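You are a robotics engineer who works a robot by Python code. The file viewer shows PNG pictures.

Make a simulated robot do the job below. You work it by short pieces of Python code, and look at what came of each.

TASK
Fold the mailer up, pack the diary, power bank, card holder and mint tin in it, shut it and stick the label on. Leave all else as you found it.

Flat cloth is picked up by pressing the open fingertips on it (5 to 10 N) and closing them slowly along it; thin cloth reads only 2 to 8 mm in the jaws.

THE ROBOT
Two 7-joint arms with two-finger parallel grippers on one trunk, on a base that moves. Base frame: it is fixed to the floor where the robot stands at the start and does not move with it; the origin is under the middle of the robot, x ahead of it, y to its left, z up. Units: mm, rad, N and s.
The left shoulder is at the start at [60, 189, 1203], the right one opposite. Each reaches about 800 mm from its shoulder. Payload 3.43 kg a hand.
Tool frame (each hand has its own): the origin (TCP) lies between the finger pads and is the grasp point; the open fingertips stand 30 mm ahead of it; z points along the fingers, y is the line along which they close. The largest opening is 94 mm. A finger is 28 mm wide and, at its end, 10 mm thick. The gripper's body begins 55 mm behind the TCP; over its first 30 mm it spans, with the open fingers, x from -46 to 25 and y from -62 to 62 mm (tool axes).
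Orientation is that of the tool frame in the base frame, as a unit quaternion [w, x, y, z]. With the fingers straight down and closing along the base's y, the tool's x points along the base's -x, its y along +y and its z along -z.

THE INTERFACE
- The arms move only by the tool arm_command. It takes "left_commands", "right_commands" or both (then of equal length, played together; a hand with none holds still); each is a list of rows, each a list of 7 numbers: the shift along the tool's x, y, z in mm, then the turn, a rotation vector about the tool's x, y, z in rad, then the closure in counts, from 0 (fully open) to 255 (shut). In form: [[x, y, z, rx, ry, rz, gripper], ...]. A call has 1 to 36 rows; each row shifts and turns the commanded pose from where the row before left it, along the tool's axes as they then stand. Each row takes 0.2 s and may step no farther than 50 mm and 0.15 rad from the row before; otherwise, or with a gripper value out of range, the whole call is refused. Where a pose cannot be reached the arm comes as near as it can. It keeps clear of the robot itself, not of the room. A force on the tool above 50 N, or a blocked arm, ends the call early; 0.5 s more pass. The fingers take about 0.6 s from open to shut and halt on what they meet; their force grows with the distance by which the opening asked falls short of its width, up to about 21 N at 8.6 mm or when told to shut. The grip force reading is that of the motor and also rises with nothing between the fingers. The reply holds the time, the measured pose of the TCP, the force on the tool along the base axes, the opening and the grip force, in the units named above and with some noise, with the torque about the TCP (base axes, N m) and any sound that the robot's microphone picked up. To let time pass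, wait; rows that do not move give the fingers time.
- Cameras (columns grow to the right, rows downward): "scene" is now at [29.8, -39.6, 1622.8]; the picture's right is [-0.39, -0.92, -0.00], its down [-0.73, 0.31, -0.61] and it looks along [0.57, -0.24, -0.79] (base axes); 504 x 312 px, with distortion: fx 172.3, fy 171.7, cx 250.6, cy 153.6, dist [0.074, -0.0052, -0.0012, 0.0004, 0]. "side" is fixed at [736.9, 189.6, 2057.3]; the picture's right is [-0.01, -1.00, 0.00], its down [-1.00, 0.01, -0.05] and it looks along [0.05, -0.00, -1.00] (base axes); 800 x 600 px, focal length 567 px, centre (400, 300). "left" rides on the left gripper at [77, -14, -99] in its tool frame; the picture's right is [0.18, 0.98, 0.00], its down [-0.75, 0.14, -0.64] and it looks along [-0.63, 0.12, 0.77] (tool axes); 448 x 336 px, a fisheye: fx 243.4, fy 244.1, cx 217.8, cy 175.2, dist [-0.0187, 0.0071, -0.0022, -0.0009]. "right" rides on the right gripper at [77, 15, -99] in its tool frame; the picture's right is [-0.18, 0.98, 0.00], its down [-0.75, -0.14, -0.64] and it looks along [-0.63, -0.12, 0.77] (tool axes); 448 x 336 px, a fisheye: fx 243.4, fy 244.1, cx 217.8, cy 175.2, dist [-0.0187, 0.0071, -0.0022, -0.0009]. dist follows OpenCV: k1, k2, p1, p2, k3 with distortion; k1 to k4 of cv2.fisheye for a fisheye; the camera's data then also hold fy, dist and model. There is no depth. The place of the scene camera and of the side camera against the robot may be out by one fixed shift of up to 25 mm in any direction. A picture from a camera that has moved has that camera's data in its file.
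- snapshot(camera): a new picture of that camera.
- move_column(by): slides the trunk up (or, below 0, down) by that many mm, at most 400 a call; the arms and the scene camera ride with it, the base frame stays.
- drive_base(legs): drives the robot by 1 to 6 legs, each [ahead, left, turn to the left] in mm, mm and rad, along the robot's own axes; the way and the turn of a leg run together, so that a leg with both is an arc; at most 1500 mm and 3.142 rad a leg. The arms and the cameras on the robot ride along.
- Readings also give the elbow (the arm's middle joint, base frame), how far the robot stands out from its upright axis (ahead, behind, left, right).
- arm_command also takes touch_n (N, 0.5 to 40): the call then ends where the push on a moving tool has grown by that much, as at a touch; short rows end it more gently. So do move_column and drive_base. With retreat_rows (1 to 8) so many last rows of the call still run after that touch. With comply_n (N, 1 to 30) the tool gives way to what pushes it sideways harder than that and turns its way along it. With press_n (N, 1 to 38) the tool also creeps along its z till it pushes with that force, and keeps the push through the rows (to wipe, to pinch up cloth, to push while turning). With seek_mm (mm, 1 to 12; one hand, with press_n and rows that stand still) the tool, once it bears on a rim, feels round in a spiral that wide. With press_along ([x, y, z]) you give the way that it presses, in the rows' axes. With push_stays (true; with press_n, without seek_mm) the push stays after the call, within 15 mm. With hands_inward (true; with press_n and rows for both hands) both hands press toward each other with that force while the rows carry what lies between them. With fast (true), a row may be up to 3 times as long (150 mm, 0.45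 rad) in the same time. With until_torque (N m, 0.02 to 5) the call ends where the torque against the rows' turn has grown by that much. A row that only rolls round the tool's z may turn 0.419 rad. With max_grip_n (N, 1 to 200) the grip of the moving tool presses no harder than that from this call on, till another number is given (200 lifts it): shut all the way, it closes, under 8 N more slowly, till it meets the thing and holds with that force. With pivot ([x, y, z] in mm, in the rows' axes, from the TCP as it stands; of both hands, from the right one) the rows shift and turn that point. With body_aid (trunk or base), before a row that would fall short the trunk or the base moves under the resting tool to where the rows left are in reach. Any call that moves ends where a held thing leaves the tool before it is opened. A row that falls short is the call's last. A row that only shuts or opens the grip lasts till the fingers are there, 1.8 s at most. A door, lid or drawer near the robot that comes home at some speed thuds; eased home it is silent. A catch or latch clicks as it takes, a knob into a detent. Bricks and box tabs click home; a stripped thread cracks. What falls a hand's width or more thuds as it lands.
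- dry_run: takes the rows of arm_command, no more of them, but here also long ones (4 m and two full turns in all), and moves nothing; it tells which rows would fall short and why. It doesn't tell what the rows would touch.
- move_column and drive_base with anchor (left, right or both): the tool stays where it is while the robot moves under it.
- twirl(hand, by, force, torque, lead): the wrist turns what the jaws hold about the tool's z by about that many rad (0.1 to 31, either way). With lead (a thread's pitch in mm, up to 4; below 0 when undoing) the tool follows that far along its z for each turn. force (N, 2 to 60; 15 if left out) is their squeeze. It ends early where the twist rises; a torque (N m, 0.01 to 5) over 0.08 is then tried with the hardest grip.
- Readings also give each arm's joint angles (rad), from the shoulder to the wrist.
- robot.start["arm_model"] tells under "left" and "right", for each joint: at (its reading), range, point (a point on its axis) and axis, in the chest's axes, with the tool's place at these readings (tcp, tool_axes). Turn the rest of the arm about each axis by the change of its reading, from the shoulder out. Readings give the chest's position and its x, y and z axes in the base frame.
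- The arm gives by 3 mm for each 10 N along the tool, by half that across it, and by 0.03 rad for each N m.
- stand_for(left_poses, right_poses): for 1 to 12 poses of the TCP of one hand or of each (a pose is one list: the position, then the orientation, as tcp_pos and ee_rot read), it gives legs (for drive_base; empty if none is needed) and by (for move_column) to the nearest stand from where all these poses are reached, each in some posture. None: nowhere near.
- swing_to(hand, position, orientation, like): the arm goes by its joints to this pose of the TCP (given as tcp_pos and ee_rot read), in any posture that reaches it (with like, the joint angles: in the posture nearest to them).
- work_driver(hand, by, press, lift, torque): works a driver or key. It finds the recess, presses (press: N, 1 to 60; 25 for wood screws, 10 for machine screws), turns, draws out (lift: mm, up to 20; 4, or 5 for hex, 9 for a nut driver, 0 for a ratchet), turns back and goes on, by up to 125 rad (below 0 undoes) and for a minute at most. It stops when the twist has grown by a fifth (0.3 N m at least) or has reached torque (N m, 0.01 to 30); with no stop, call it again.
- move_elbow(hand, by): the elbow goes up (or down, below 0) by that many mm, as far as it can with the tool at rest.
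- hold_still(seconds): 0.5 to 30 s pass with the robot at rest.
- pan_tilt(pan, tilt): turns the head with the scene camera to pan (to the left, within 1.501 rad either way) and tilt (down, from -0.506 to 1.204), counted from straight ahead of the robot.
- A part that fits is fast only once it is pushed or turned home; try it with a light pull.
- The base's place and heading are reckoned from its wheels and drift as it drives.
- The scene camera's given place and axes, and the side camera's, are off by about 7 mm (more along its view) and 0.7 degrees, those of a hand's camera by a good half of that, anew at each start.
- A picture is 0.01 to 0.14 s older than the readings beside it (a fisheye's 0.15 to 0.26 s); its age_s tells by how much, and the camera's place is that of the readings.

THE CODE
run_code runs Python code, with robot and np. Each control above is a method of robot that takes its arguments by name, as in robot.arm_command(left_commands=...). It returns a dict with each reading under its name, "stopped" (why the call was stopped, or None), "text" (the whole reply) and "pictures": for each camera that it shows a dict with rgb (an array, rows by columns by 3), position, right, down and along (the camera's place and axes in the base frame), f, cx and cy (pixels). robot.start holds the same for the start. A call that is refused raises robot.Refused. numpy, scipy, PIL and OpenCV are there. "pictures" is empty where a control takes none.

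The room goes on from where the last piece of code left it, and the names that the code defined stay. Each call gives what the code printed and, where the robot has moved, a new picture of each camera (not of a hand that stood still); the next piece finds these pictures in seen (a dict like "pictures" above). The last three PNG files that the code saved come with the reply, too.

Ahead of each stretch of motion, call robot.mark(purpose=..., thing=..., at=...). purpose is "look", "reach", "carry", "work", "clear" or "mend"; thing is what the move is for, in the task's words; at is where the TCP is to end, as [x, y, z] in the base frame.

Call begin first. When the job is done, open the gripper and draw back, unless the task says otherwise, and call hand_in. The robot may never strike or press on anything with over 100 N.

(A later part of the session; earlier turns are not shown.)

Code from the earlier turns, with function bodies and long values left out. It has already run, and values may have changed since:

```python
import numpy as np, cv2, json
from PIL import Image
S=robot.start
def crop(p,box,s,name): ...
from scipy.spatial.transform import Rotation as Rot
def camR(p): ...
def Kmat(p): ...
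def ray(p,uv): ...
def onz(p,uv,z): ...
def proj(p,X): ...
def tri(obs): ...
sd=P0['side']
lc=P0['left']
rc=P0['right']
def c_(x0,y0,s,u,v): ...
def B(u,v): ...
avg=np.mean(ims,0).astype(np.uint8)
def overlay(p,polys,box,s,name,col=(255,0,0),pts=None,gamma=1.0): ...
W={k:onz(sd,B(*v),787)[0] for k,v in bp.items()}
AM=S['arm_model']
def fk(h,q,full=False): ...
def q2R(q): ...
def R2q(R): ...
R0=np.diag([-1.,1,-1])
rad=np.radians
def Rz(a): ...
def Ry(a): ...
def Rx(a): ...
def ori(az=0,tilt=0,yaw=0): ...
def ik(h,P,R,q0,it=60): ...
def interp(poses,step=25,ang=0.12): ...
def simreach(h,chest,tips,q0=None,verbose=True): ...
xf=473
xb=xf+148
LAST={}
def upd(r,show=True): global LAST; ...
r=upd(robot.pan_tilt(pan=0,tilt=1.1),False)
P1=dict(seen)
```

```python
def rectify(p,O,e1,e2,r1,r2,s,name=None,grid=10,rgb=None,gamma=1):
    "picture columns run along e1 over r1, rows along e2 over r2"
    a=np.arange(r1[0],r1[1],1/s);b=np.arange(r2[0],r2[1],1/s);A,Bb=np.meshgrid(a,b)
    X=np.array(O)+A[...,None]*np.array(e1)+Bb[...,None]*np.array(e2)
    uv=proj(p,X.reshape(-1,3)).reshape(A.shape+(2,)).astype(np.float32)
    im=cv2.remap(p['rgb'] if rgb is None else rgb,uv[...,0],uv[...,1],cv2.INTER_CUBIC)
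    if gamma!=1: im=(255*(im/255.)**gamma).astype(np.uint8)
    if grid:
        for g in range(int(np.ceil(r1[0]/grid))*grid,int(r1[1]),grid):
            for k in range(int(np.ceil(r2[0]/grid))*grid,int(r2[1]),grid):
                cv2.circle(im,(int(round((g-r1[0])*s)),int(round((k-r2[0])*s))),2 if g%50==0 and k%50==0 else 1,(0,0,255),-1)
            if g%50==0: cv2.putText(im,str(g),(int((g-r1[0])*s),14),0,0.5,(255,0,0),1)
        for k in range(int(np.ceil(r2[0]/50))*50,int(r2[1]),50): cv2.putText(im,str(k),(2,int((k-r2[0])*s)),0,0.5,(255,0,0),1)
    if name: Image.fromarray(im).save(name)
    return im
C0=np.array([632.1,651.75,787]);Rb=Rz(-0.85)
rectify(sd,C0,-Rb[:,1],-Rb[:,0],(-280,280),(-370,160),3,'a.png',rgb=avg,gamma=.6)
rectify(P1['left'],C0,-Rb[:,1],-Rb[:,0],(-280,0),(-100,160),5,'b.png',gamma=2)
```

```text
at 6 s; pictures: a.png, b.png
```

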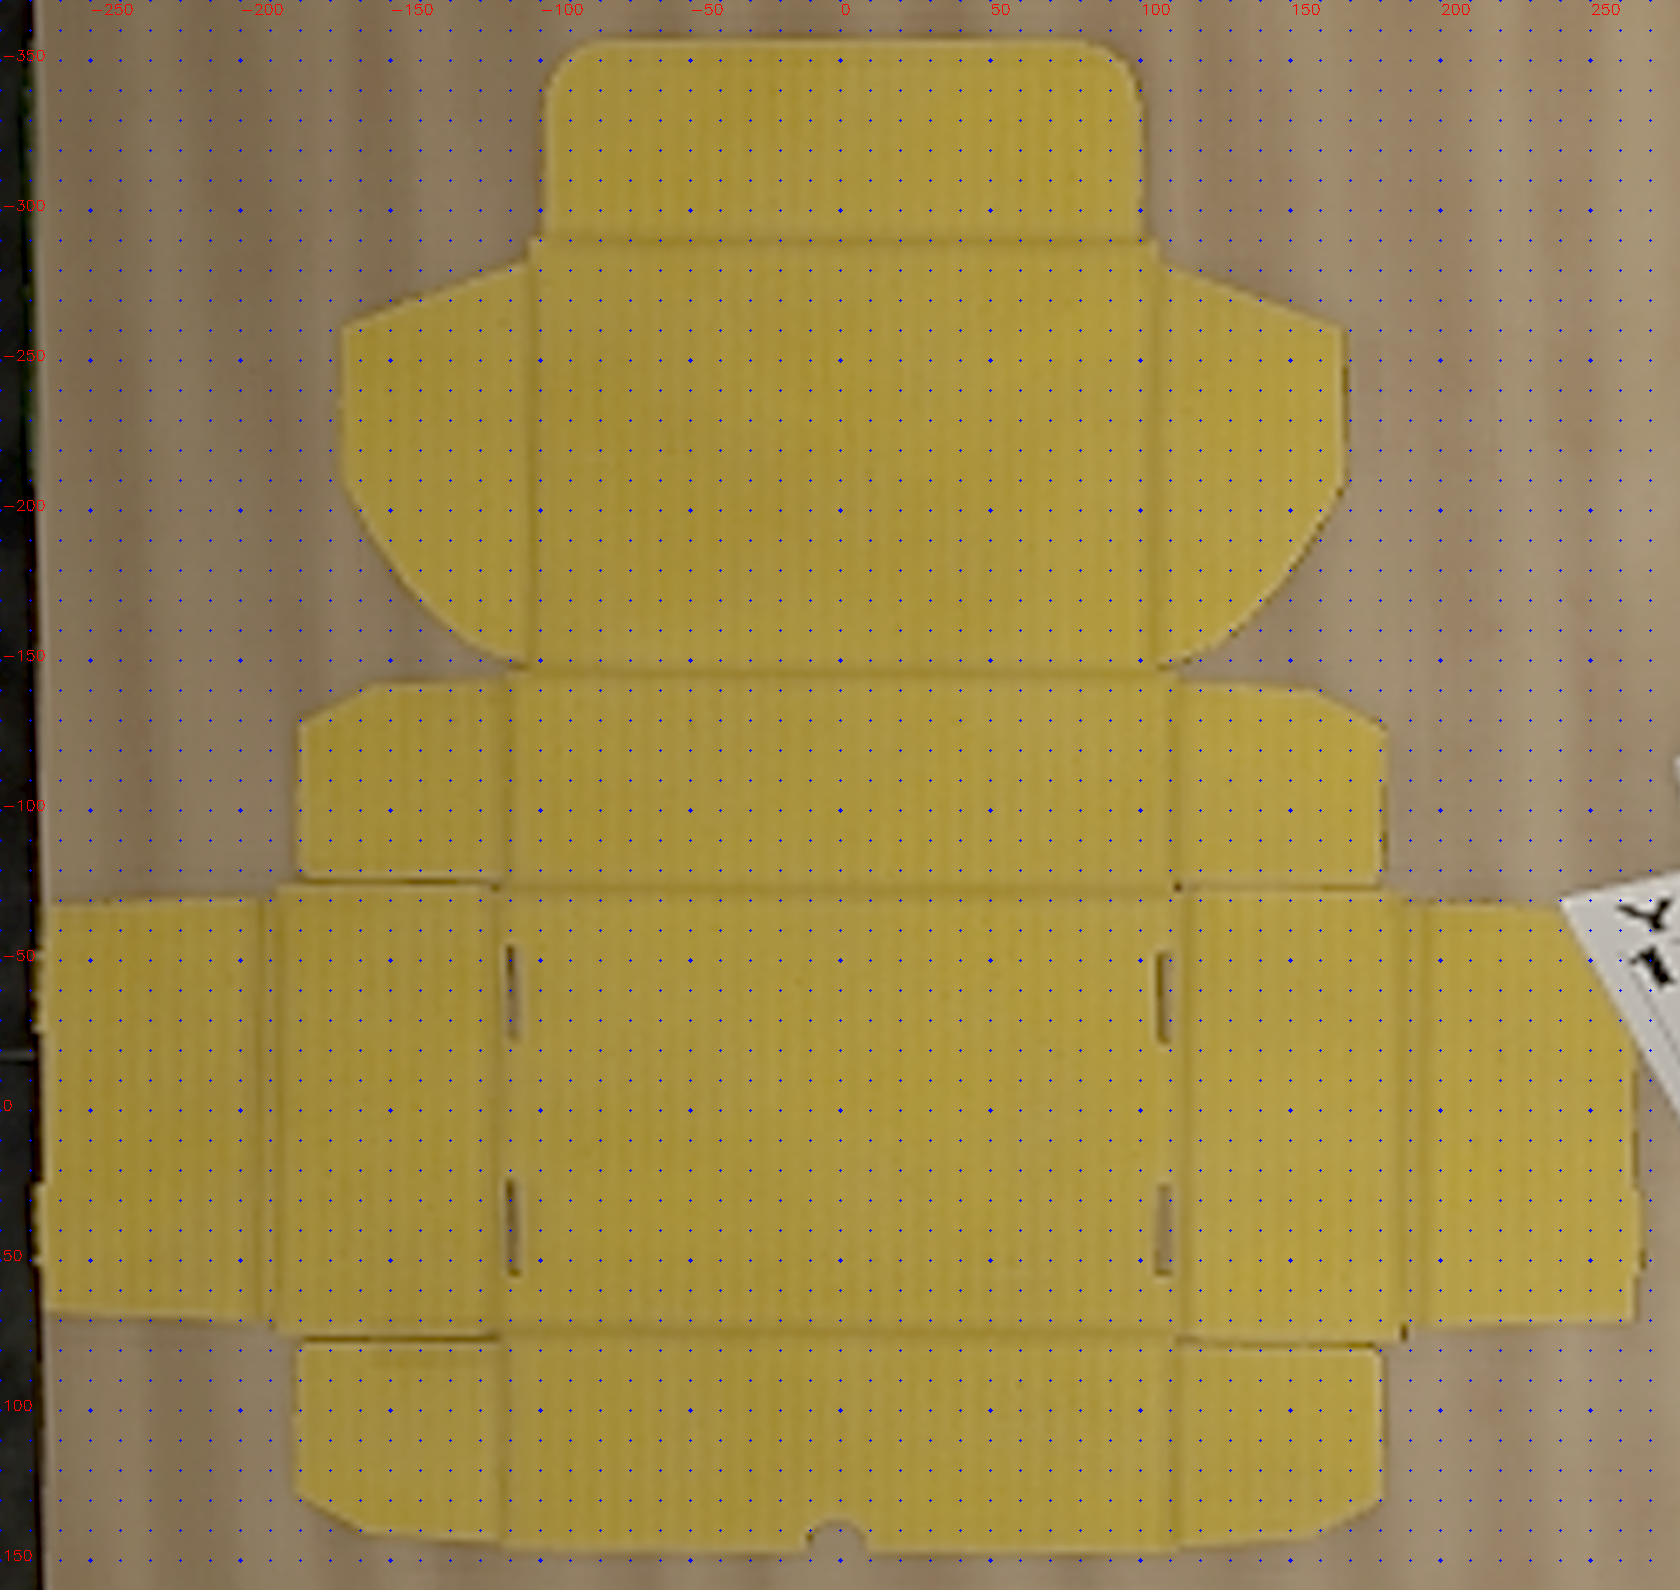

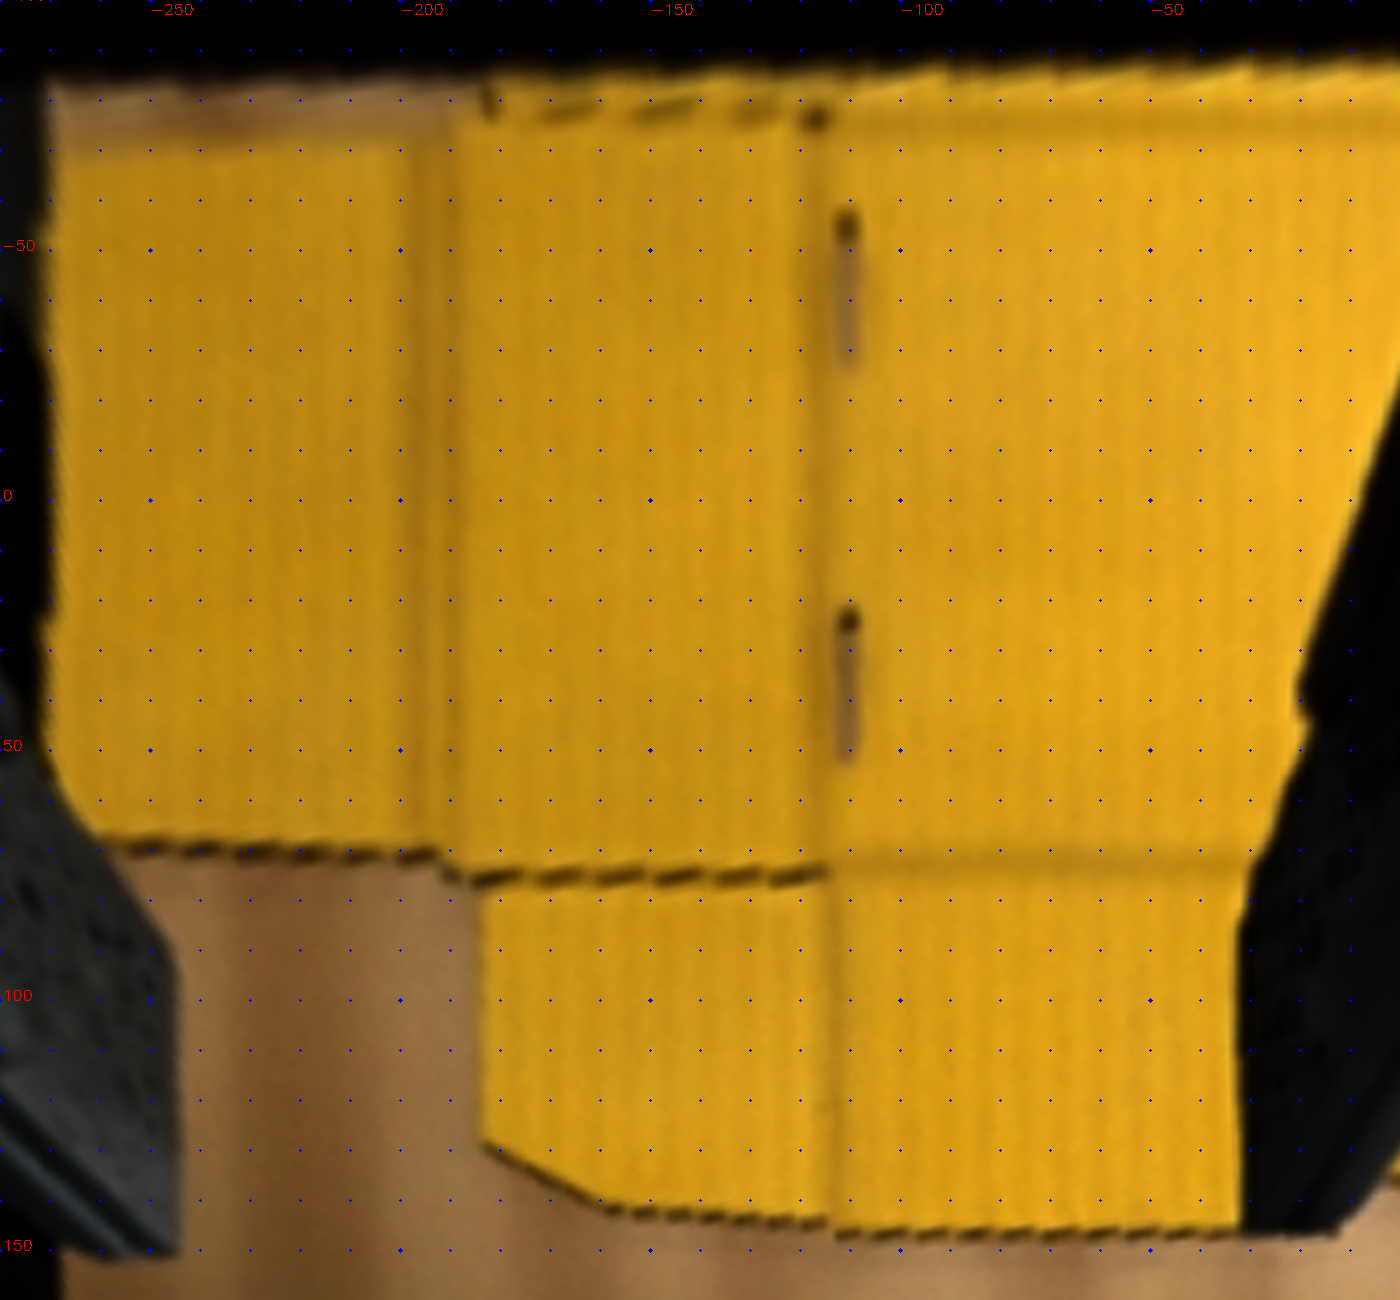

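```python
# ---------- mailer model (box frame: u ahead, v left, w up; origin floor centre, top face)
HU,HV,EV,WH,LD,TK,WV=74.5,115.3,111.6,72.0,143.4,67.,104.
def T(R=np.eye(3),t=(0,0,0)):
    M=np.eye(4);M[:3,:3]=R;M[:3,3]=t;return M
def hinge(p,ax,deg):
    R=Rot.from_rotvec(np.array(ax,float)*rad(deg)).as_matrix();p=np.array(p,float);return T(R,p-R@p)
def boxmodel(pose,a):
    g=lambda k:a.get(k,0.)
    M=T(Rz(pose[3]),pose[:3]);out={}
    def add(n,Mx,pts):
        P=np.c_[np.array(pts,float),np.zeros(len(pts)),np.ones(len(pts))];out[n]=(P@Mx.T)[:,:3]
    add('floor',M,[(-HU,-HV),(-HU,HV),(HU,HV),(HU,-HV)])
    F=M@hinge((-HU,0,0),(0,1,0),g('front'));Bk=M@hinge((HU,0,0),(0,-1,0),g('back'))
    add('front',F,[(-HU,-EV),(-HU,EV),(-HU-WH,EV),(-HU-WH,9),(-HU-WH+9,0),(-HU-WH,-9),(-HU-WH,-EV)]);add('back',Bk,[(HU,-EV),(HU,EV),(HU+WH,EV),(HU+WH,-EV)])
    u1=HU+WH;u2=u1+LD
    Ld=Bk@hinge((u1,0,0),(0,-1,0),g('lid'));Tk=Ld@hinge((u2,0,0),(0,-1,0),g('tuck'))
    add('lid',Ld,[(u1,-WV),(u1,WV),(u2,WV),(u2,-WV)])
    add('tuck',Tk,[(u2,-99.5),(u2,99.5),(u2+48,99),(u2+61,93),(u2+TK,80),(u2+TK,-80),(u2+61,-93),(u2+48,-99)])
    for s,n in((1,'L'),(-1,'R')):
        for e,Mx,d in(('f',F,-1),('b',Bk,1)):
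            add('ear'+e+n,Mx@hinge((0,s*EV,0),(s,0,0),g('ear'+e+n)),[(d*(HU+2),s*EV),(d*(HU+3),s*181),(d*128.5,s*181),(d*141,s*158),(d*144.5,s*EV)])
        add('wing'+n,Ld@hinge((0,s*WV,0),(s,0,0),g('wing'+n)),[(147.5,s*WV),(155,s*125),(167,s*140),(188,s*155),(209,s*167),(261,s*167),(282,s*WV)])
        O=M@hinge((0,s*HV,0),(s,0,0),g('out'+n));St=O@hinge((0,s*187.8,0),(s,0,0),g('roll'+n)/2);I=St@hinge((0,s*193.7,0),(s,0,0),g('roll'+n)/2)
        add('out'+n,O,[(-HU-.5,s*HV),(-HU-.5,s*187.8),(HU+.5,s*187.8),(HU+.5,s*HV)])
        add('in'+n,I,[(-71,s*193.7),(-68,s*265.7),(68,s*265.7),(71,s*193.7)])
        for d in(1,-1): add('slot%d'%d+n,M,[(d*24,s*108.2),(d*54,s*108.2)])
    return out
def polys(m): return [np.r_[v,v[:1]] for v in m.values()]
def bx(pose,u,v,w): return np.array(pose[:3])+Rz(pose[3])@np.array([u,v,w],float)
# ---------- gripper model, boxes in tool frame
def gboxes(h,w):
    cy=-14 if h=='left' else 15
    b={'body':((-46,-62 if w>60 else -52,-85),(25,62 if w>60 else 52,-55)),'body2':((-46,-52,-125),(32,52,-85)),'wrist':((-42,-42,-250),(42,42,-125)),
       'cam':((62,cy-19,-128),(100,cy+19,-88)),'brk':((25,cy-10,-135),(70,cy+10,-110))}
    for s,n in((1,'+'),(-1,'-')):
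        y=sorted([s*w/2,s*(w/2+10)]);b['tip'+n]=((-14,y[0],5),(14,y[1],30))
        y=sorted([s*w/2,s*(w/2+15)]);b['fin'+n]=((-14,y[0],-55),(14,y[1],5))
    return b
def gpolys(h,tip,R,w):
    out=[];P=np.array(tip)-30*R[:,2]
    for lo,hi in gboxes(h,w).values():
        c=np.array([[lo,hi][i][0:1]+[lo,hi][j][1:2]+[lo,hi][k][2:3] for i,j,k in[(0,0,0),(1,0,0),(1,1,0),(0,1,0),(0,0,0),(0,0,1),(1,0,1),(1,0,0),(1,0,1),(1,1,1),(1,1,0),(1,1,1),(0,1,1),(0,1,0),(0,1,1),(0,0,1)]],float)
        out.append(c@R.T+P)
    return out
def samp(P,d=4):
    c=P.mean(0);o=[]
    for i in range(len(P)):
        a,b=P[i],P[(i+1)%len(P)];n=int(max(np.linalg.norm(a-b),1)/d)+2;m=int(max(np.linalg.norm(a-c),np.linalg.norm(b-c))/d)+2
        e=np.linspace(a,b,n);o.append((e[None]+(c-e)[None]*np.linspace(0,1,m)[:,None,None]).reshape(-1,3))
    return np.concatenate(o)
def gdist(h,tip,R,w,pts):
    q=(pts-(np.array(tip)-30*R[:,2]))@R;best=(1e9,None,None)
    for n,(lo,hi) in gboxes(h,w).items():
        d=np.maximum(np.array(lo)-q,q-np.array(hi));s=np.linalg.norm(np.maximum(d,0),axis=1)+np.minimum(d.max(1),0)
        i=s.argmin()
        if s[i]<best[0]: best=(float(s[i]),n,pts[i])
    return best
def clear(h,tip,R,w,m,lim=12):
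    o=[]
    for n,P in m.items():
        if n.startswith('slot'): continue
        d,part,_=gdist(h,tip,R,w,samp(P))
        if d<lim: o.append('%s/%s %.0f'%(n,part,d))
    return o
# ---------- analytic reach: best margin on each wrist branch
def reach(h,tip,R,chest):
    lim=np.degrees(np.array(AM[h]['range']));sg=1 if h=='left' else -1
    Wr=np.array(tip)-235*R[:,2]-chest-np.array([58.6,190.4 if sg>0 else -187.2,0]);a1=np.degrees(np.arctan2(Wr[1],Wr[0]));rho=np.hypot(*Wr[:2]);res={}
    for phi in np.arange(40,230,1.5):
        e=np.array([rho,Wr[2]])-272.8*np.array([np.sin(rad(phi-7.4)),np.cos(rad(phi-7.4))]);d=np.linalg.norm(e)
        c=(d*d-158.6**2-162.6**2)/(2*158.6*162.6)
        if abs(c)>1: continue
        b=np.arccos(c);j2=np.degrees(np.arctan2(e[0],e[1])-np.arctan2(162.6*np.sin(b),158.6+162.6*np.cos(b)));j3=np.degrees(b)-12.2;j4=phi-j2-j3
        Rw=(Rz(a1)@Ry(phi-180)).T@R@R0.T
        e3=Rot.from_matrix(Rw).as_euler('ZYZ',degrees=True)
        for br,(x,y,z) in(('in',e3),('out',(e3[0]+180,-e3[1],e3[2]+180))):
            wr=lambda t:(t+180)%360-180
            q=np.array([sg*a1,j2,j3,j4,sg*wr(x),y,sg*wr(z)]);mg=np.minimum(q-lim[:,0],lim[:,1]-q).min()
            sc_=min(mg,15)-0.01*abs(q[4])-0.02*abs(j3-30)
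            if br not in res or sc_>res[br][0]: res[br]=(sc_,mg,q)
    return res
def showreach(h,chest,tips):
    for n,t,R in tips:
        r=reach(h,t,R,np.array(chest,float));print('%-9s'%n,' | '.join('%s %3.0f %s'%(k,v[1],np.round(v[2]).astype(int).tolist()) for k,v in r.items()))
import warnings; warnings.filterwarnings('ignore')
showreach('left',LAST['chest position'],[('now',(427.3,774.9,930),R0)]);showreach('right',LAST['chest position'],[('now',(360,454.4,924.7),R0)])
for xf,zc in((473,1203),(473,1100),(420,1203),(420,1120)):
    xb=xf+149;print(xf,zc);chest=[82,816,zc]
    showreach('left',chest,[('wing0',(xb+150,935,750),ori(-45,50,0)),('wing45',(xb+120,915,870),ori(-65,50,0)),('wing90',(xb+14,910,920),ori(-85,45,0)),('wing115',(xb-55,910,910),ori(-90,45,0)),
      ('ear',(xb+14,960,810),ori(-90,40,0)),('front0',(xf-55,860,760),ori(-20,35,-20)),('front1',(xf+10,860,830),ori(-20,35,-20)),('side0',(xf+74,1040,760),ori(-50,45,0)),('side1',(xf+74,900,920),ori(-90,10,0)),('side2',(xf+74,905,795),ori(0,0,0))])
    showreach('right',chest,[('H0',(625,620,787),ori(0,35,0)),('H1',(xf+67,765,787),ori(0,35,0)),('H2',(xf+80,750,787),ori(0,0,0))])
```

```text
now       in  30 [-39, 27, 32, 97, 0, 24, 39] | out -16 [-39, 27, 32, 97, -180, -24, -141]
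now       in  29 [39, 21, 32, 118, 0, 10, -39] | out -16 [39, 21, 32, 118, 180, -10, 141]
473 1203
wing0     in  16 [6, 110, 3, 18, 75, 38, -64] | out  16 [6, 110, 3, 18, -105, -38, 116]
wing45    in   3 [8, 83, 6, 47, 69, 52, -57] | out  20 [8, 76, 30, 22, -116, -55, 131]
wing90    in  -0 [8, 69, -2, 80, 59, 55, -53] | out  40 [8, 55, 29, 58, -123, -58, 132]
wing115   in   3 [9, 66, -4, 97, 62, 52, -63] | out  43 [9, 49, 30, 75, -121, -54, 122]
ear       in  -3 [12, 84, 5, 54, 48, 58, -46] | out  30 [12, 76, 30, 32, -134, -62, 139]
front0    in  -5 [-34, 30, 93, 67, -169, 45, -177] | out  35 [-34, 68, 33, 112, 8, -67, 8]
front1    in  -9 [-25, 4, 104, 62, -173, 24, 178] | out  31 [-25, 51, 31, 116, 4, -52, 2]
side0     in  11 [28, 57, 59, 54, 92, 44, -117] | out  53 [28, 71, 27, 81, -79, -45, 51]
side1     in  26 [-9, 35, 29, 87, 21, 29, -9] | out   3 [-9, 45, 10, 99, -157, -26, 169]
side2     in  35 [-14, 56, 28, 75, 0, 20, 14] | out -16 [-14, 56, 28, 75, -180, -20, -166]
H0        in  -6 [1, 36, 99, 15, 170, 5, -171] | out  54 [1, 61, 28, 87, -2, -32, 0]
H1        in   6 [-27, 30, 87, 50, -141, 24, 166] | out  49 [-27, 59, 30, 98, 23, -41, 5]
H2        in  32 [-16, 57, 33, 68, 0, 23, 16] | out -16 [-16, 57, 33, 68, 180, -23, -164]
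473 1100
wing0     in  18 [6, 73, 30, 34, 82, 37, -74] | out  32 [6, 73, 30, 34, -98, -37, 106]
wing45    in   2 [8, 68, 3, 62, 67, 53, -54] | out  36 [8, 57, 31, 38, -117, -55, 133]
wing90    in  -5 [8, 58, -8, 88, 54, 60, -44] | out  32 [8, 41, 28, 64, -128, -63, 140]
wing115   in  -2 [9, 48, 0, 100, 56, 57, -52] | out  38 [9, 32, 32, 80, -126, -60, 133]
ear       in  -5 [12, 66, 7, 67, 47, 60, -44] | out  29 [12, 57, 30, 49, -135, -63, 140]
front0    in  -5 [-34, 12, 76, 102, -169, 45, -177] | out  17 [-34, 46, 32, 130, 9, -63, 7]
front1    in  -4 [-25, -21, 94, 85, -168, 14, 172] | out  19 [-25, 29, 29, 128, 4, -40, 1]
side0     in  11 [28, 43, 45, 84, 94, 44, -119] | out  49 [28, 53, 26, 98, -82, -44, 55]
side1     in  16 [-9, 35, 1, 104, 16, 39, -3] | out  -5 [-9, 35, 1, 104, -164, -39, 177]
side2     in  26 [-14, 37, 32, 81, 0, 29, 14] | out -16 [-14, 37, 32, 81, -180, -29, -166]
H0        in   0 [1, 9, 95, 43, 151, 2, -152] | out  50 [1, 40, 32, 97, -2, -24, 1]
H1        in  14 [-27, 9, 79, 75, -133, 21, 158] | out  36 [-27, 39, 30, 111, 28, -35, 0]
H2        in  24 [-16, 39, 33, 77, 0, 30, 16] | out -16 [-16, 39, 33, 77, 180, -30, -164]
420 1203
wing0     in  17 [7, 85, 30, 34, 98, 38, -94] | out  32 [7, 85, 30, 34, -82, -38, 86]
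wing45    in   7 [9, 75, 4, 72, 81, 48, -76] | out  51 [9, 64, 30, 53, -103, -49, 110]
wing90    in   4 [9, 60, 3, 93, 65, 51, -65] | out  46 [9, 46, 32, 74, -118, -53, 120]
wing115   in   6 [11, 54, 10, 103, 68, 49, -74] | out  50 [11, 45, 29, 91, -114, -50, 110]
ear       in   5 [13, 77, 6, 74, 55, 50, -60] | out  36 [13, 66, 31, 55, -128, -52, 125]
front0    in   2 [-46, 32, 93, 75, -162, 53, -170] | out  28 [-46, 74, 29, 119, 15, -76, 18]
front1    in  -6 [-32, 14, 86, 87, -170, 42, -178] | out  24 [-32, 53, 33, 123, 7, -63, 6]
side0     in  10 [33, 49, 73, 53, 92, 45, -123] | out  56 [33, 69, 30, 89, -75, -47, 38]
side1     in  34 [-11, 31, 28, 102, 29, 21, -17] | out  14 [-11, 41, 9, 113, -146, -18, 158]
side2     in  45 [-16, 53, 28, 90, 0, 9, 16] | out -16 [-16, 53, 28, 90, -180, -9, -164]
H0        in  -6 [1, 36, 99, 15, 170, 5, -171] | out  54 [1, 61, 28, 87, -2, -32, 0]
H1        in   4 [-33, 62, 27, 109, -156, 50, -168] | out  38 [-33, 62, 27, 109, 24, -50, 12]
H2        in  42 [-19, 52, 33, 82, 0, 12, 19] | out -16 [-19, 52, 33, 82, 180, -12, -161]
420 1120
wing0     in  17 [7, 67, 31, 54, 101, 38, -99] | out  52 [7, 67, 31, 54, -79, -38, 81]
wing45    in   6 [9, 62, 5, 80, 77, 49, -70] | out  57 [9, 50, 31, 61, -107, -50, 115]
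wing90    in  -0 [9, 44, 11, 93, 59, 55, -55] | out  42 [9, 35, 29, 81, -122, -57, 128]
wing115   in   3 [11, 41, 9, 108, 61, 52, -63] | out  43 [11, 31, 28, 96, -121, -54, 120]
ear       in   4 [13, 67, -1, 89, 53, 51, -57] | out  34 [13, 52, 30, 67, -130, -54, 128]
front0    in   2 [-46, 15, 82, 102, -162, 53, -170] | out  16 [-46, 54, 36, 131, 15, -73, 17]
front1    in  -3 [-32, -21, 94, 96, -164, 24, 175] | out  15 [-32, 30, 35, 132, 8, -52, 4]
side0     in  10 [33, 32, 67, 75, 92, 45, -123] | out  42 [33, 55, 27, 105, -76, -46, 40]
side1     in  22 [-11, 15, 31, 100, 18, 33, -5] | out  -0 [-11, 32, 0, 119, -159, -29, 172]
side2     in  38 [-16, 37, 29, 96, 0, 17, 16] | out -16 [-16, 37, 29, 96, -180, -17, -164]
H0        in  -1 [1, 14, 95, 39, 165, 3, -166] | out  53 [1, 43, 33, 94, -2, -26, 1]
H1        in   5 [-33, 3, 89, 77, -136, 26, 167] | out  27 [-33, 44, 28, 120, 26, -45, 9]
H2        in  36 [-19, 39, 31, 92, 0, 19, 19] | out -16 [-19, 39, 31, 92, 180, -19, -161]
at 6 s; pictures: none, as the robot has not moved
```

```python
def cur(h):
    R=q2R(LAST[h+'_ee_rot']);return np.array(LAST[h+'_tcp_pos'],float)+30*R[:,2],R
GW={'left':94.,'right':94.}
def cnt(w): return float(np.clip(255*(1-w/94.),0,255))
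def plan(paths,step=40,ang=0.13,ease=True):
    """paths: hand -> list of (tip,R,width[,step]); the same number of waypoints for each hand"""
    st={h:(cur(h)[0],cur(h)[1],GW[h]) for h in paths};seq={h:[st[h]] for h in paths};N=len(next(iter(paths.values())))
    cost=[0.]
    for i in range(N):
        c=0.3
        for h in paths:
            w=paths[h][i];p0,r0,w0=seq[h][-1];p1=np.array(w[0],float) if w[0] is not None else p0;r1=w[1] if w[1] is not None else r0;w1=w0 if len(w)<3 or w[2] is None else w[2]
            s=w[3] if len(w)>3 else step
            a=np.linalg.norm(Rot.from_matrix(r0.T@r1).as_rotvec())
            c=max(c,np.linalg.norm(p1-p0)/s,np.linalg.norm(p1-30*r1[:,2]-p0+30*r0[:,2])/min(s*1.5,46),a/ang,abs(w1-w0)/30);seq[h].append((p1,r1,w1))
        cost.append(c)
    ts=[]
    for i in range(N):
        n=max(1,int(np.ceil(cost[i+1]-1e-6)));ts+=[(i,k/n) for k in range(1,n+1)]
    rows={};poses={}
    for h in paths:
        p,r,_=seq[h][0];P=p-30*r[:,2];rows[h]=[];poses[h]=[]
        for i,f in ts:
            (p0,r0,w0),(p1,r1,w1)=seq[h][i],seq[h][i+1]
            rn=r0@Rot.from_rotvec(f*Rot.from_matrix(r0.T@r1).as_rotvec()).as_matrix();tn=p0+f*(p1-p0);Pn=tn-30*rn[:,2];w=w0+f*(w1-w0)
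            rows[h].append([float(x) for x in np.r_[r.T@(Pn-P),Rot.from_matrix(r.T@rn).as_rotvec(),cnt(w)]]);P,r=Pn,rn;poses[h].append((tn,rn,w))
    return rows,poses
def dry(left=None,right=None,step=400,ang=1.0):
    paths={h:[w[:3] for w in v] for h,v in(('left',left),('right',right)) if v}
    rows,_=plan(paths,45,0.14)
    if len(next(iter(rows.values())))>36:
        rows={}
        for h,v in paths.items():
            p,r=cur(h);P=p-30*r[:,2];rows[h]=[];w=GW[h]
            for wp in v:
                rn=wp[1] if wp[1] is not None else r;p=np.array(wp[0],float) if wp[0] is not None else p;Pn=p-30*rn[:,2];w=wp[2] if len(wp)>2 and wp[2] is not None else w
                rows[h].append([float(x) for x in np.r_[r.T@(Pn-P),Rot.from_matrix(r.T@rn).as_rotvec(),cnt(w)]]);P,r=Pn,rn
    r=robot.dry_run(**{h+'_commands':v for h,v in rows.items()});print('dry:',len(next(iter(rows.values()))),'rows:',r['text'])
def go(left=None,right=None,step=40,ang=0.13,hold=0,show=True,**kw):
    paths={h:v for h,v in(('left',left),('right',right)) if v}
    rows,poses=plan(paths,step,ang)
    for h in rows: rows[h]+=[[0,0,0,0,0,0,rows[h][-1][6]]]*hold
    n=len(next(iter(rows.values())))
    for k in range(0,n,36):
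        r=robot.arm_command(**{h+'_commands':v[k:k+36] for h,v in rows.items()},**kw)
        if r['stopped'] or k+36>=n: break
    for h in rows: GW[h]=poses[h][-1][2]
    return upd(r,show)
def mark(p,thing,tip,R=None):
    t=np.array(tip,float)-(30*R[:,2] if R is not None else np.array([0,0,-30.]))
    robot.mark(purpose=p,thing=thing,at=[round(float(x),1) for x in t])
def down_in(h): return [float(x) for x in cur(h)[1].T@np.array([0,0,-1.])]
BP=[631.0,653.5,787,-0.85]
RH=ori(0,35,-0.85)
goalB=[489.5,798,787,-0.85]
m=boxmodel(goalB,{})
xb=goalB[0]+HU
for az,tl,yw in((-50,45,0),(-55,45,-20),(-55,45,-55),(-60,45,20)):
    R=ori(az,tl,yw);t=(xb+165,945,745)
    print(az,tl,yw,clear('left',t,R,0,m,30),'cam',t+R@np.array([77,-14,-129]));showreach('left',LAST['chest position'],[('w0',t,R)])
dry(right=[((560,580,880),RH,94),(bx(BP,6,-35,30),RH,94),(bx(BP,6,-35,8),RH,94)],left=[((500,900,950),ori(-20,35,0),50),((640,1000,880),ori(-45,45,0),0),((720,1000,800),ori(-50,45,0),0)])
```

```text
-50 45 0 ['earbL/cam 6', 'wingL/fin- -4', 'outL/cam 17', 'inL/cam 18'] cam [600.7 992.2 808.8]
w0        in  17 [7, 92, 27, 21, 73, 38, -67] | out  19 [7, 92, 27, 21, -107, -38, 113]
-55 45 -20 ['earbL/cam 23', 'wingL/fin- -4', 'outL/cam 26', 'inL/cam 19'] cam [ 608.8 1019.7  797.3]
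w0        in  14 [8, 104, -3, 42, 74, 41, -88] | out  18 [8, 98, 18, 20, -113, -43, 100]
-55 45 -55 ['earbL/body 19', 'wingL/fin- -4'] cam [ 634.  1056.3  781.8]
w0        in  14 [8, 104, -3, 42, 74, 41, -123] | out  18 [8, 98, 18, 20, -113, -43, 65]
-60 45 20 ['earbL/cam 26', 'wingL/fin- -2'] cam [615.8 984.6 836.5]
w0        in   8 [9, 109, -4, 29, 64, 47, -35] | out  17 [9, 107, 5, 19, -119, -49, 148]
dry: 14 rows: left hand would fall short: row 5, 6 (row 5: joint 2 at its end (1 is at the shoulder); short by 10.0 mm and 0.052 rad; another posture of the arm reaches the last pose; with body_aid the robot looks for a place from which the rows are in reach)
at 6 s; pictures: scene, side
```

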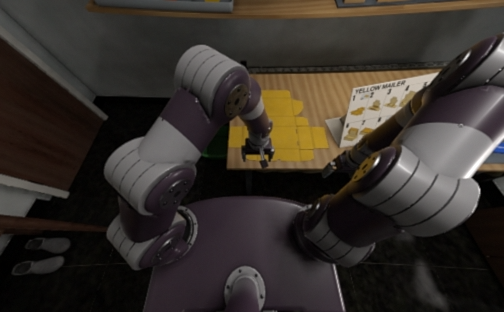

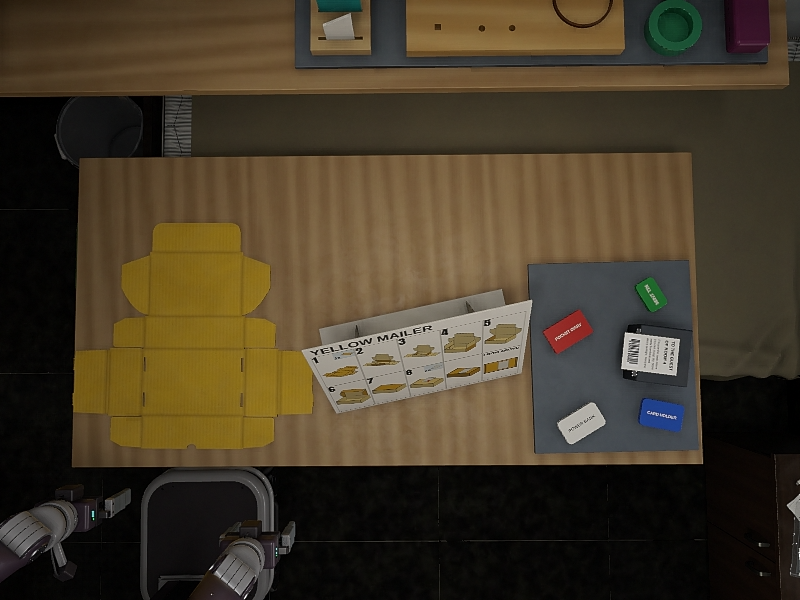

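```python
def swing(h,tip,R,br=None,like=None):
    if like is None and br: like=rad(reach(h,tip,R,np.array(LAST['chest position']))[br][2])
    kw={} if like is None else {'like':[float(x) for x in like]}
    return upd(robot.swing_to(hand=h,position=[float(x) for x in np.array(tip)-30*R[:,2]],orientation=R2q(R),**kw))
Rw0=ori(-50,48,0);t=np.array([715,1010,830.])
showreach('left',LAST['chest position'],[('w0',t,Rw0)])
mark('reach','mailer lid wing',t,Rw0)
r=swing('left',t,Rw0,'out')
tH=bx(BP,6,-35,22)
dry(right=[((540,570,890),RH,94),(tH,RH,94)])
```

```text
w0        in  12 [16, 78, 12, 60, 83, 43, -87] | out  41 [16, 70, 32, 43, -102, -44, 99]
t 8.7 stopped: None
left tip [ 715.7 1010.   829.4] dir [0.48, -0.57, -0.67] F [-0.4, 0.8, -0.1] T [0.03, 0.03, 0.0] w 93.9 gf 0.1 q [16, 80, 5, 66, -95, -43, 91]
right tip [360.9 456.5 924.8] dir [-0.0, -0.0, -1.0] F [1.3, 0.8, -0.6] T [0.0, -0.04, -0.01] w 93.8 gf 0.2 q [39, 20, 32, 119, 0, 10, -39]
dry: 8 rows: every row is in reach
at 9 s; pictures: scene, left, side
```

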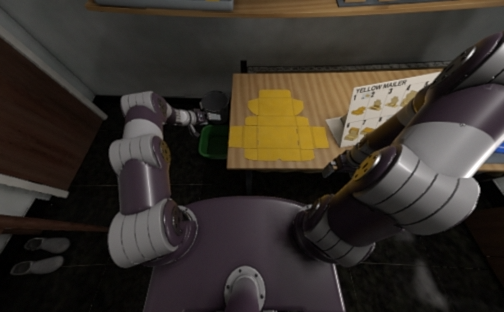

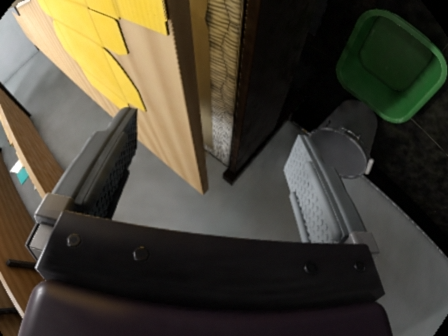

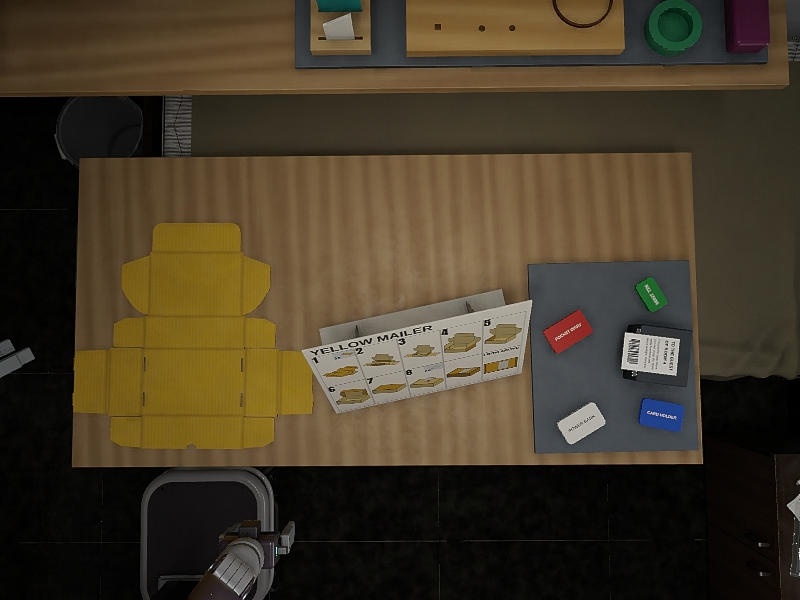

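```python
P2=dict(seen)
m=boxmodel(BP,{})
TAB=np.array([[447,921,785],[1141,917,785],[1134,-479,785],[434,-476,785],[447,921,785]],float)
a=overlay(P2['left'],[],(0,0,240,200),4,None);b=overlay(P2['left'],polys(m)+[TAB],(0,0,240,200),4,None)
Image.fromarray(np.hstack([a,b])).save('a.png')
overlay(P2['scene'],polys(m)+[TAB],(215,60,345,180),10,'b.png')
```

```text
at 9 s; pictures: a.png, b.png
```

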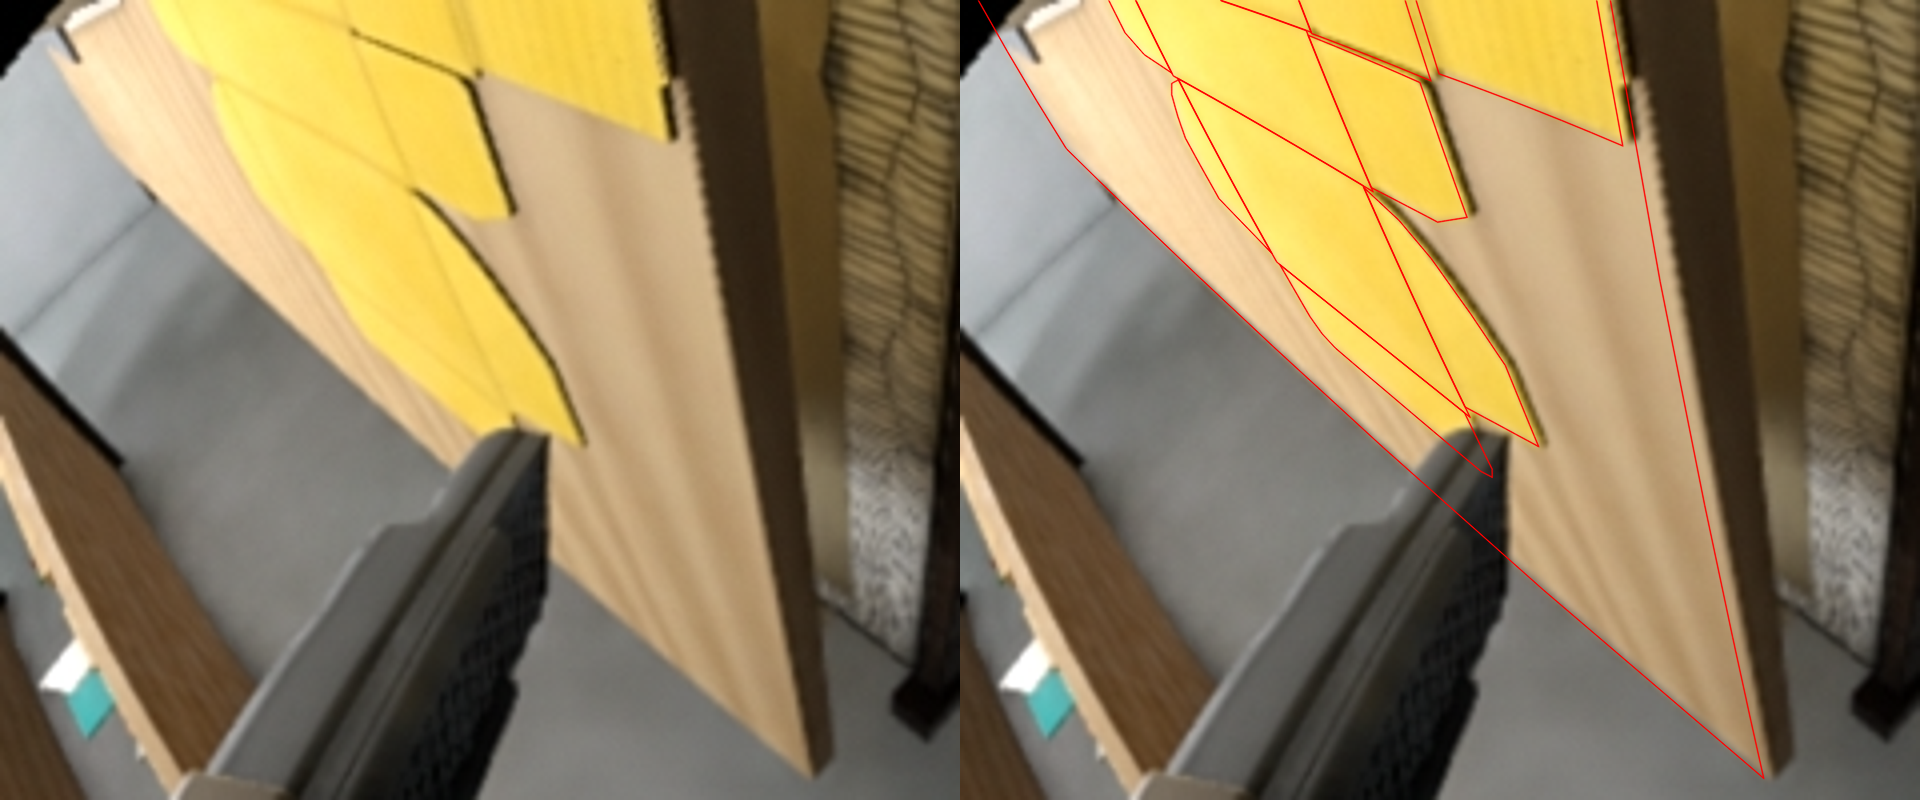

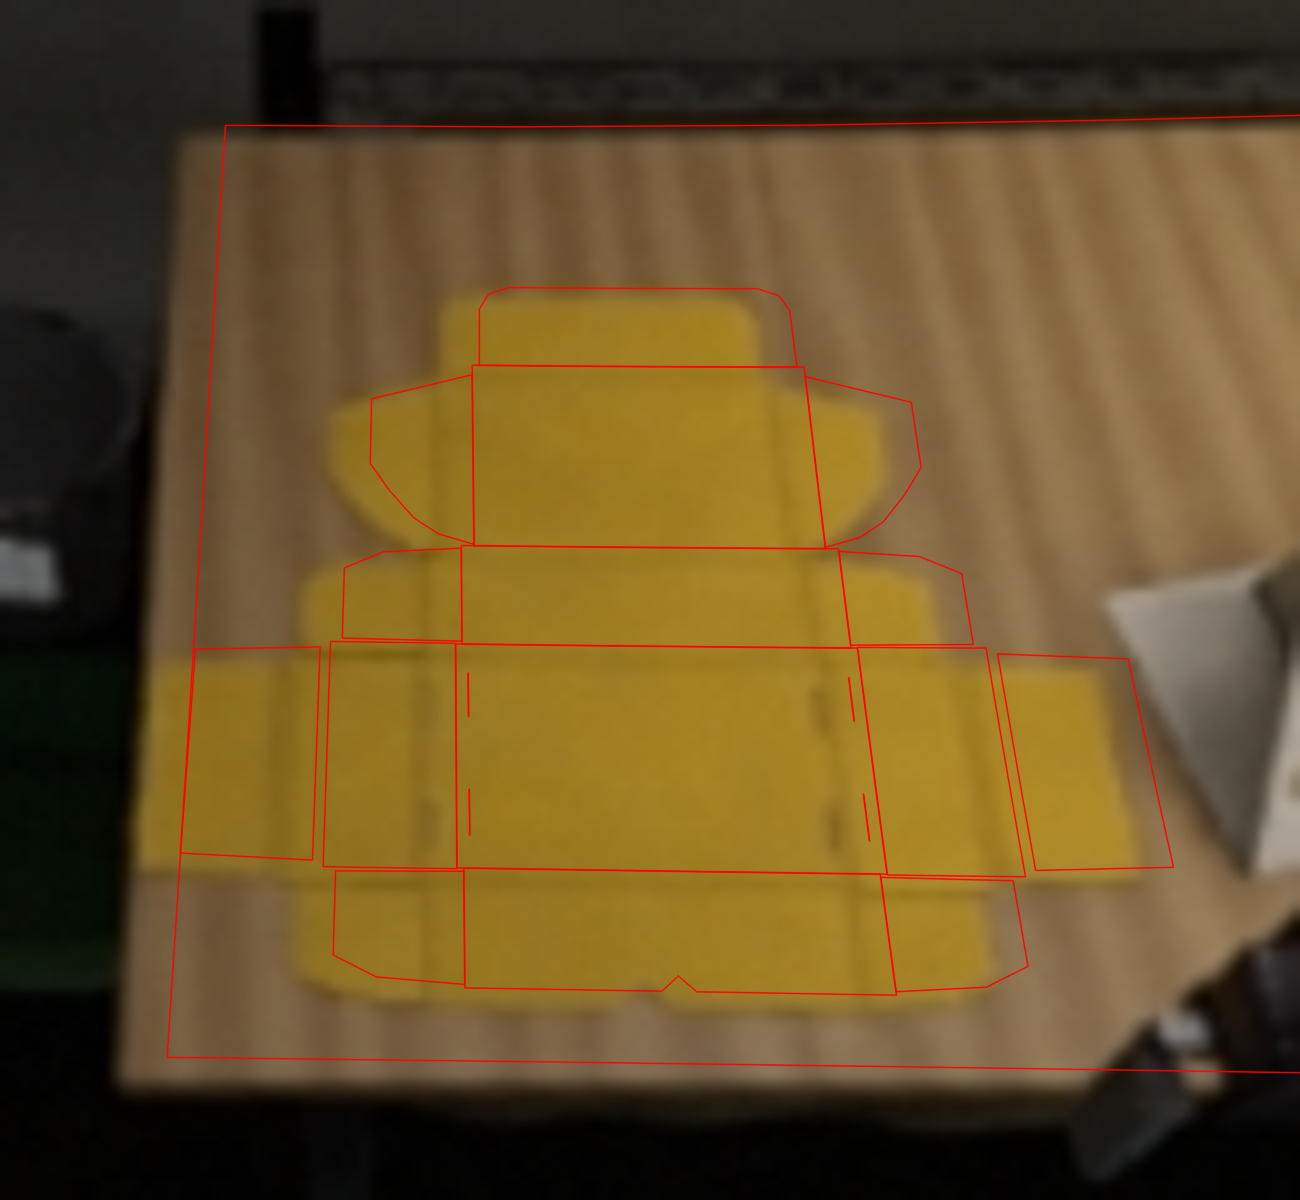

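```python
mark('reach','mailer floor panel',bx(BP,6,-35,8),RH)
r=go(right=[((540,570,890),RH,94),(bx(BP,4,-35,40),RH,94),(tH,RH,94,18)],show=False)
r=go(right=[(bx(BP,6,-35,-4),RH,94)],step=3,touch_n=4)
```

```text
t 14.0 stopped: stopped in row 9 (right hand): the force on the tool changed by as much as was asked; the commanded pose now lies on the row's line, as far along as the tool got
left tip [ 716.1 1010.4  829.4] dir [0.48, -0.57, -0.67] F [-0.3, 0.1, -0.2] T [0.0, -0.01, 0.02] w 93.9 gf 0.0 q [16, 79, 5, 66, -95, -43, 91]
right tip [635.9 618.8 791. ] dir [0.57, -0.0, -0.82] F [-0.1, -0.1, -0.1] T [-0.06, -0.06, 0.0] w 93.8 gf 0.1 q [2, 35, 95, 19, 165, 4, -166]
  > right joints allow a turn about the tool's z of: [5.76, -0.349]
  > stopped in row 9 (right hand): the force on the tool changed by as much as was asked; the commanded pose now lies on the row's line, as far along as the tool got
at 14 s; pictures: scene, right, side
```

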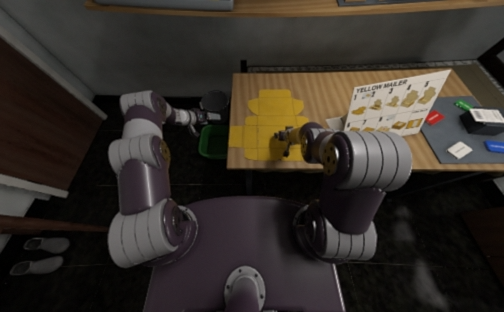

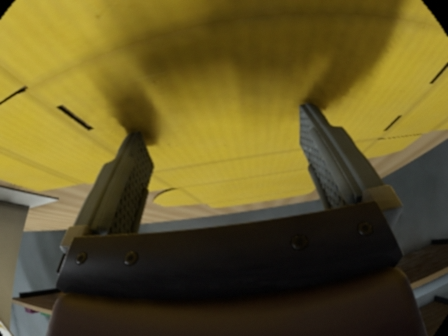

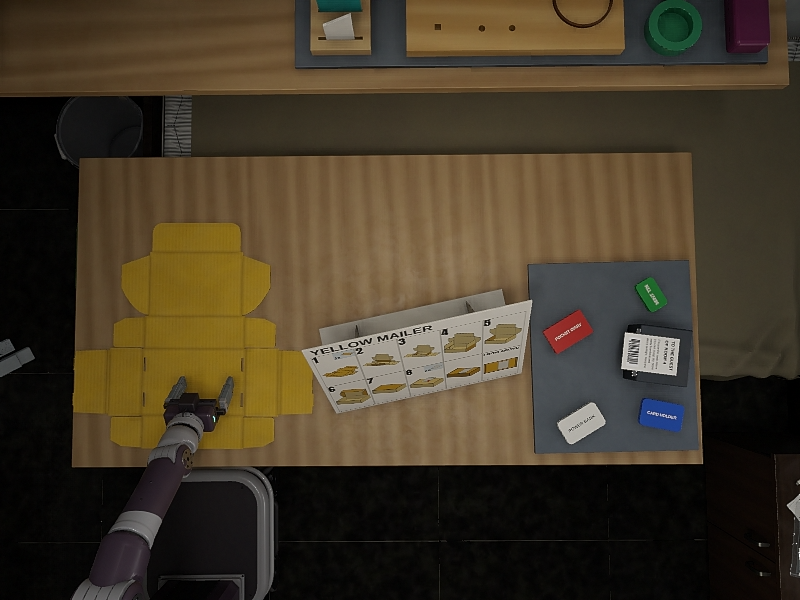

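```python
t0,_=cur('right');d=np.array(goalB[:3])-BP[:3]
dry(right=[(t0+d,RH,94)])
print(LAST['right_elbow'],LAST['chest position'])
showreach('right',LAST['chest position'],[('a',t0,RH),('b',t0+d/2,RH),('c',t0+d,RH)])
P3=dict(seen)
for z in(783,787):
    mm=boxmodel([BP[0],BP[1],z,BP[3]],{})
    overlay(P3['right'],polys(mm)+gpolys('right',t0,cur('right')[1],94)[5:9],(0,0,448,230),3.5,'a%d.png'%z)
```

```text
dry: 5 rows: right hand would fall short: row 1, 2, 3, 4, 5 (row 1: joint 3, 5 at its end (1 is at the shoulder); short by 32.0 mm and 0.017 rad; another posture of the arm reaches the last pose; with body_aid the robot looks for a place from which the rows are in reach)
[329.4, 624.0, 1197.8] [82.2, 820.8, 1196.6]
a         in   1 [2, 35, 94, 20, 163, 5, -164] | out  56 [2, 59, 30, 85, -3, -29, 1]
b         in  -0 [-11, 25, 94, 46, -161, 20, 172] | out  47 [-11, 57, 30, 100, 10, -42, 3]
c         in   4 [-31, 62, 22, 113, -158, 51, -168] | out  38 [-31, 58, 29, 109, 23, -49, 12]
at 14 s; pictures: scene, side, a783.png, a787.png
```

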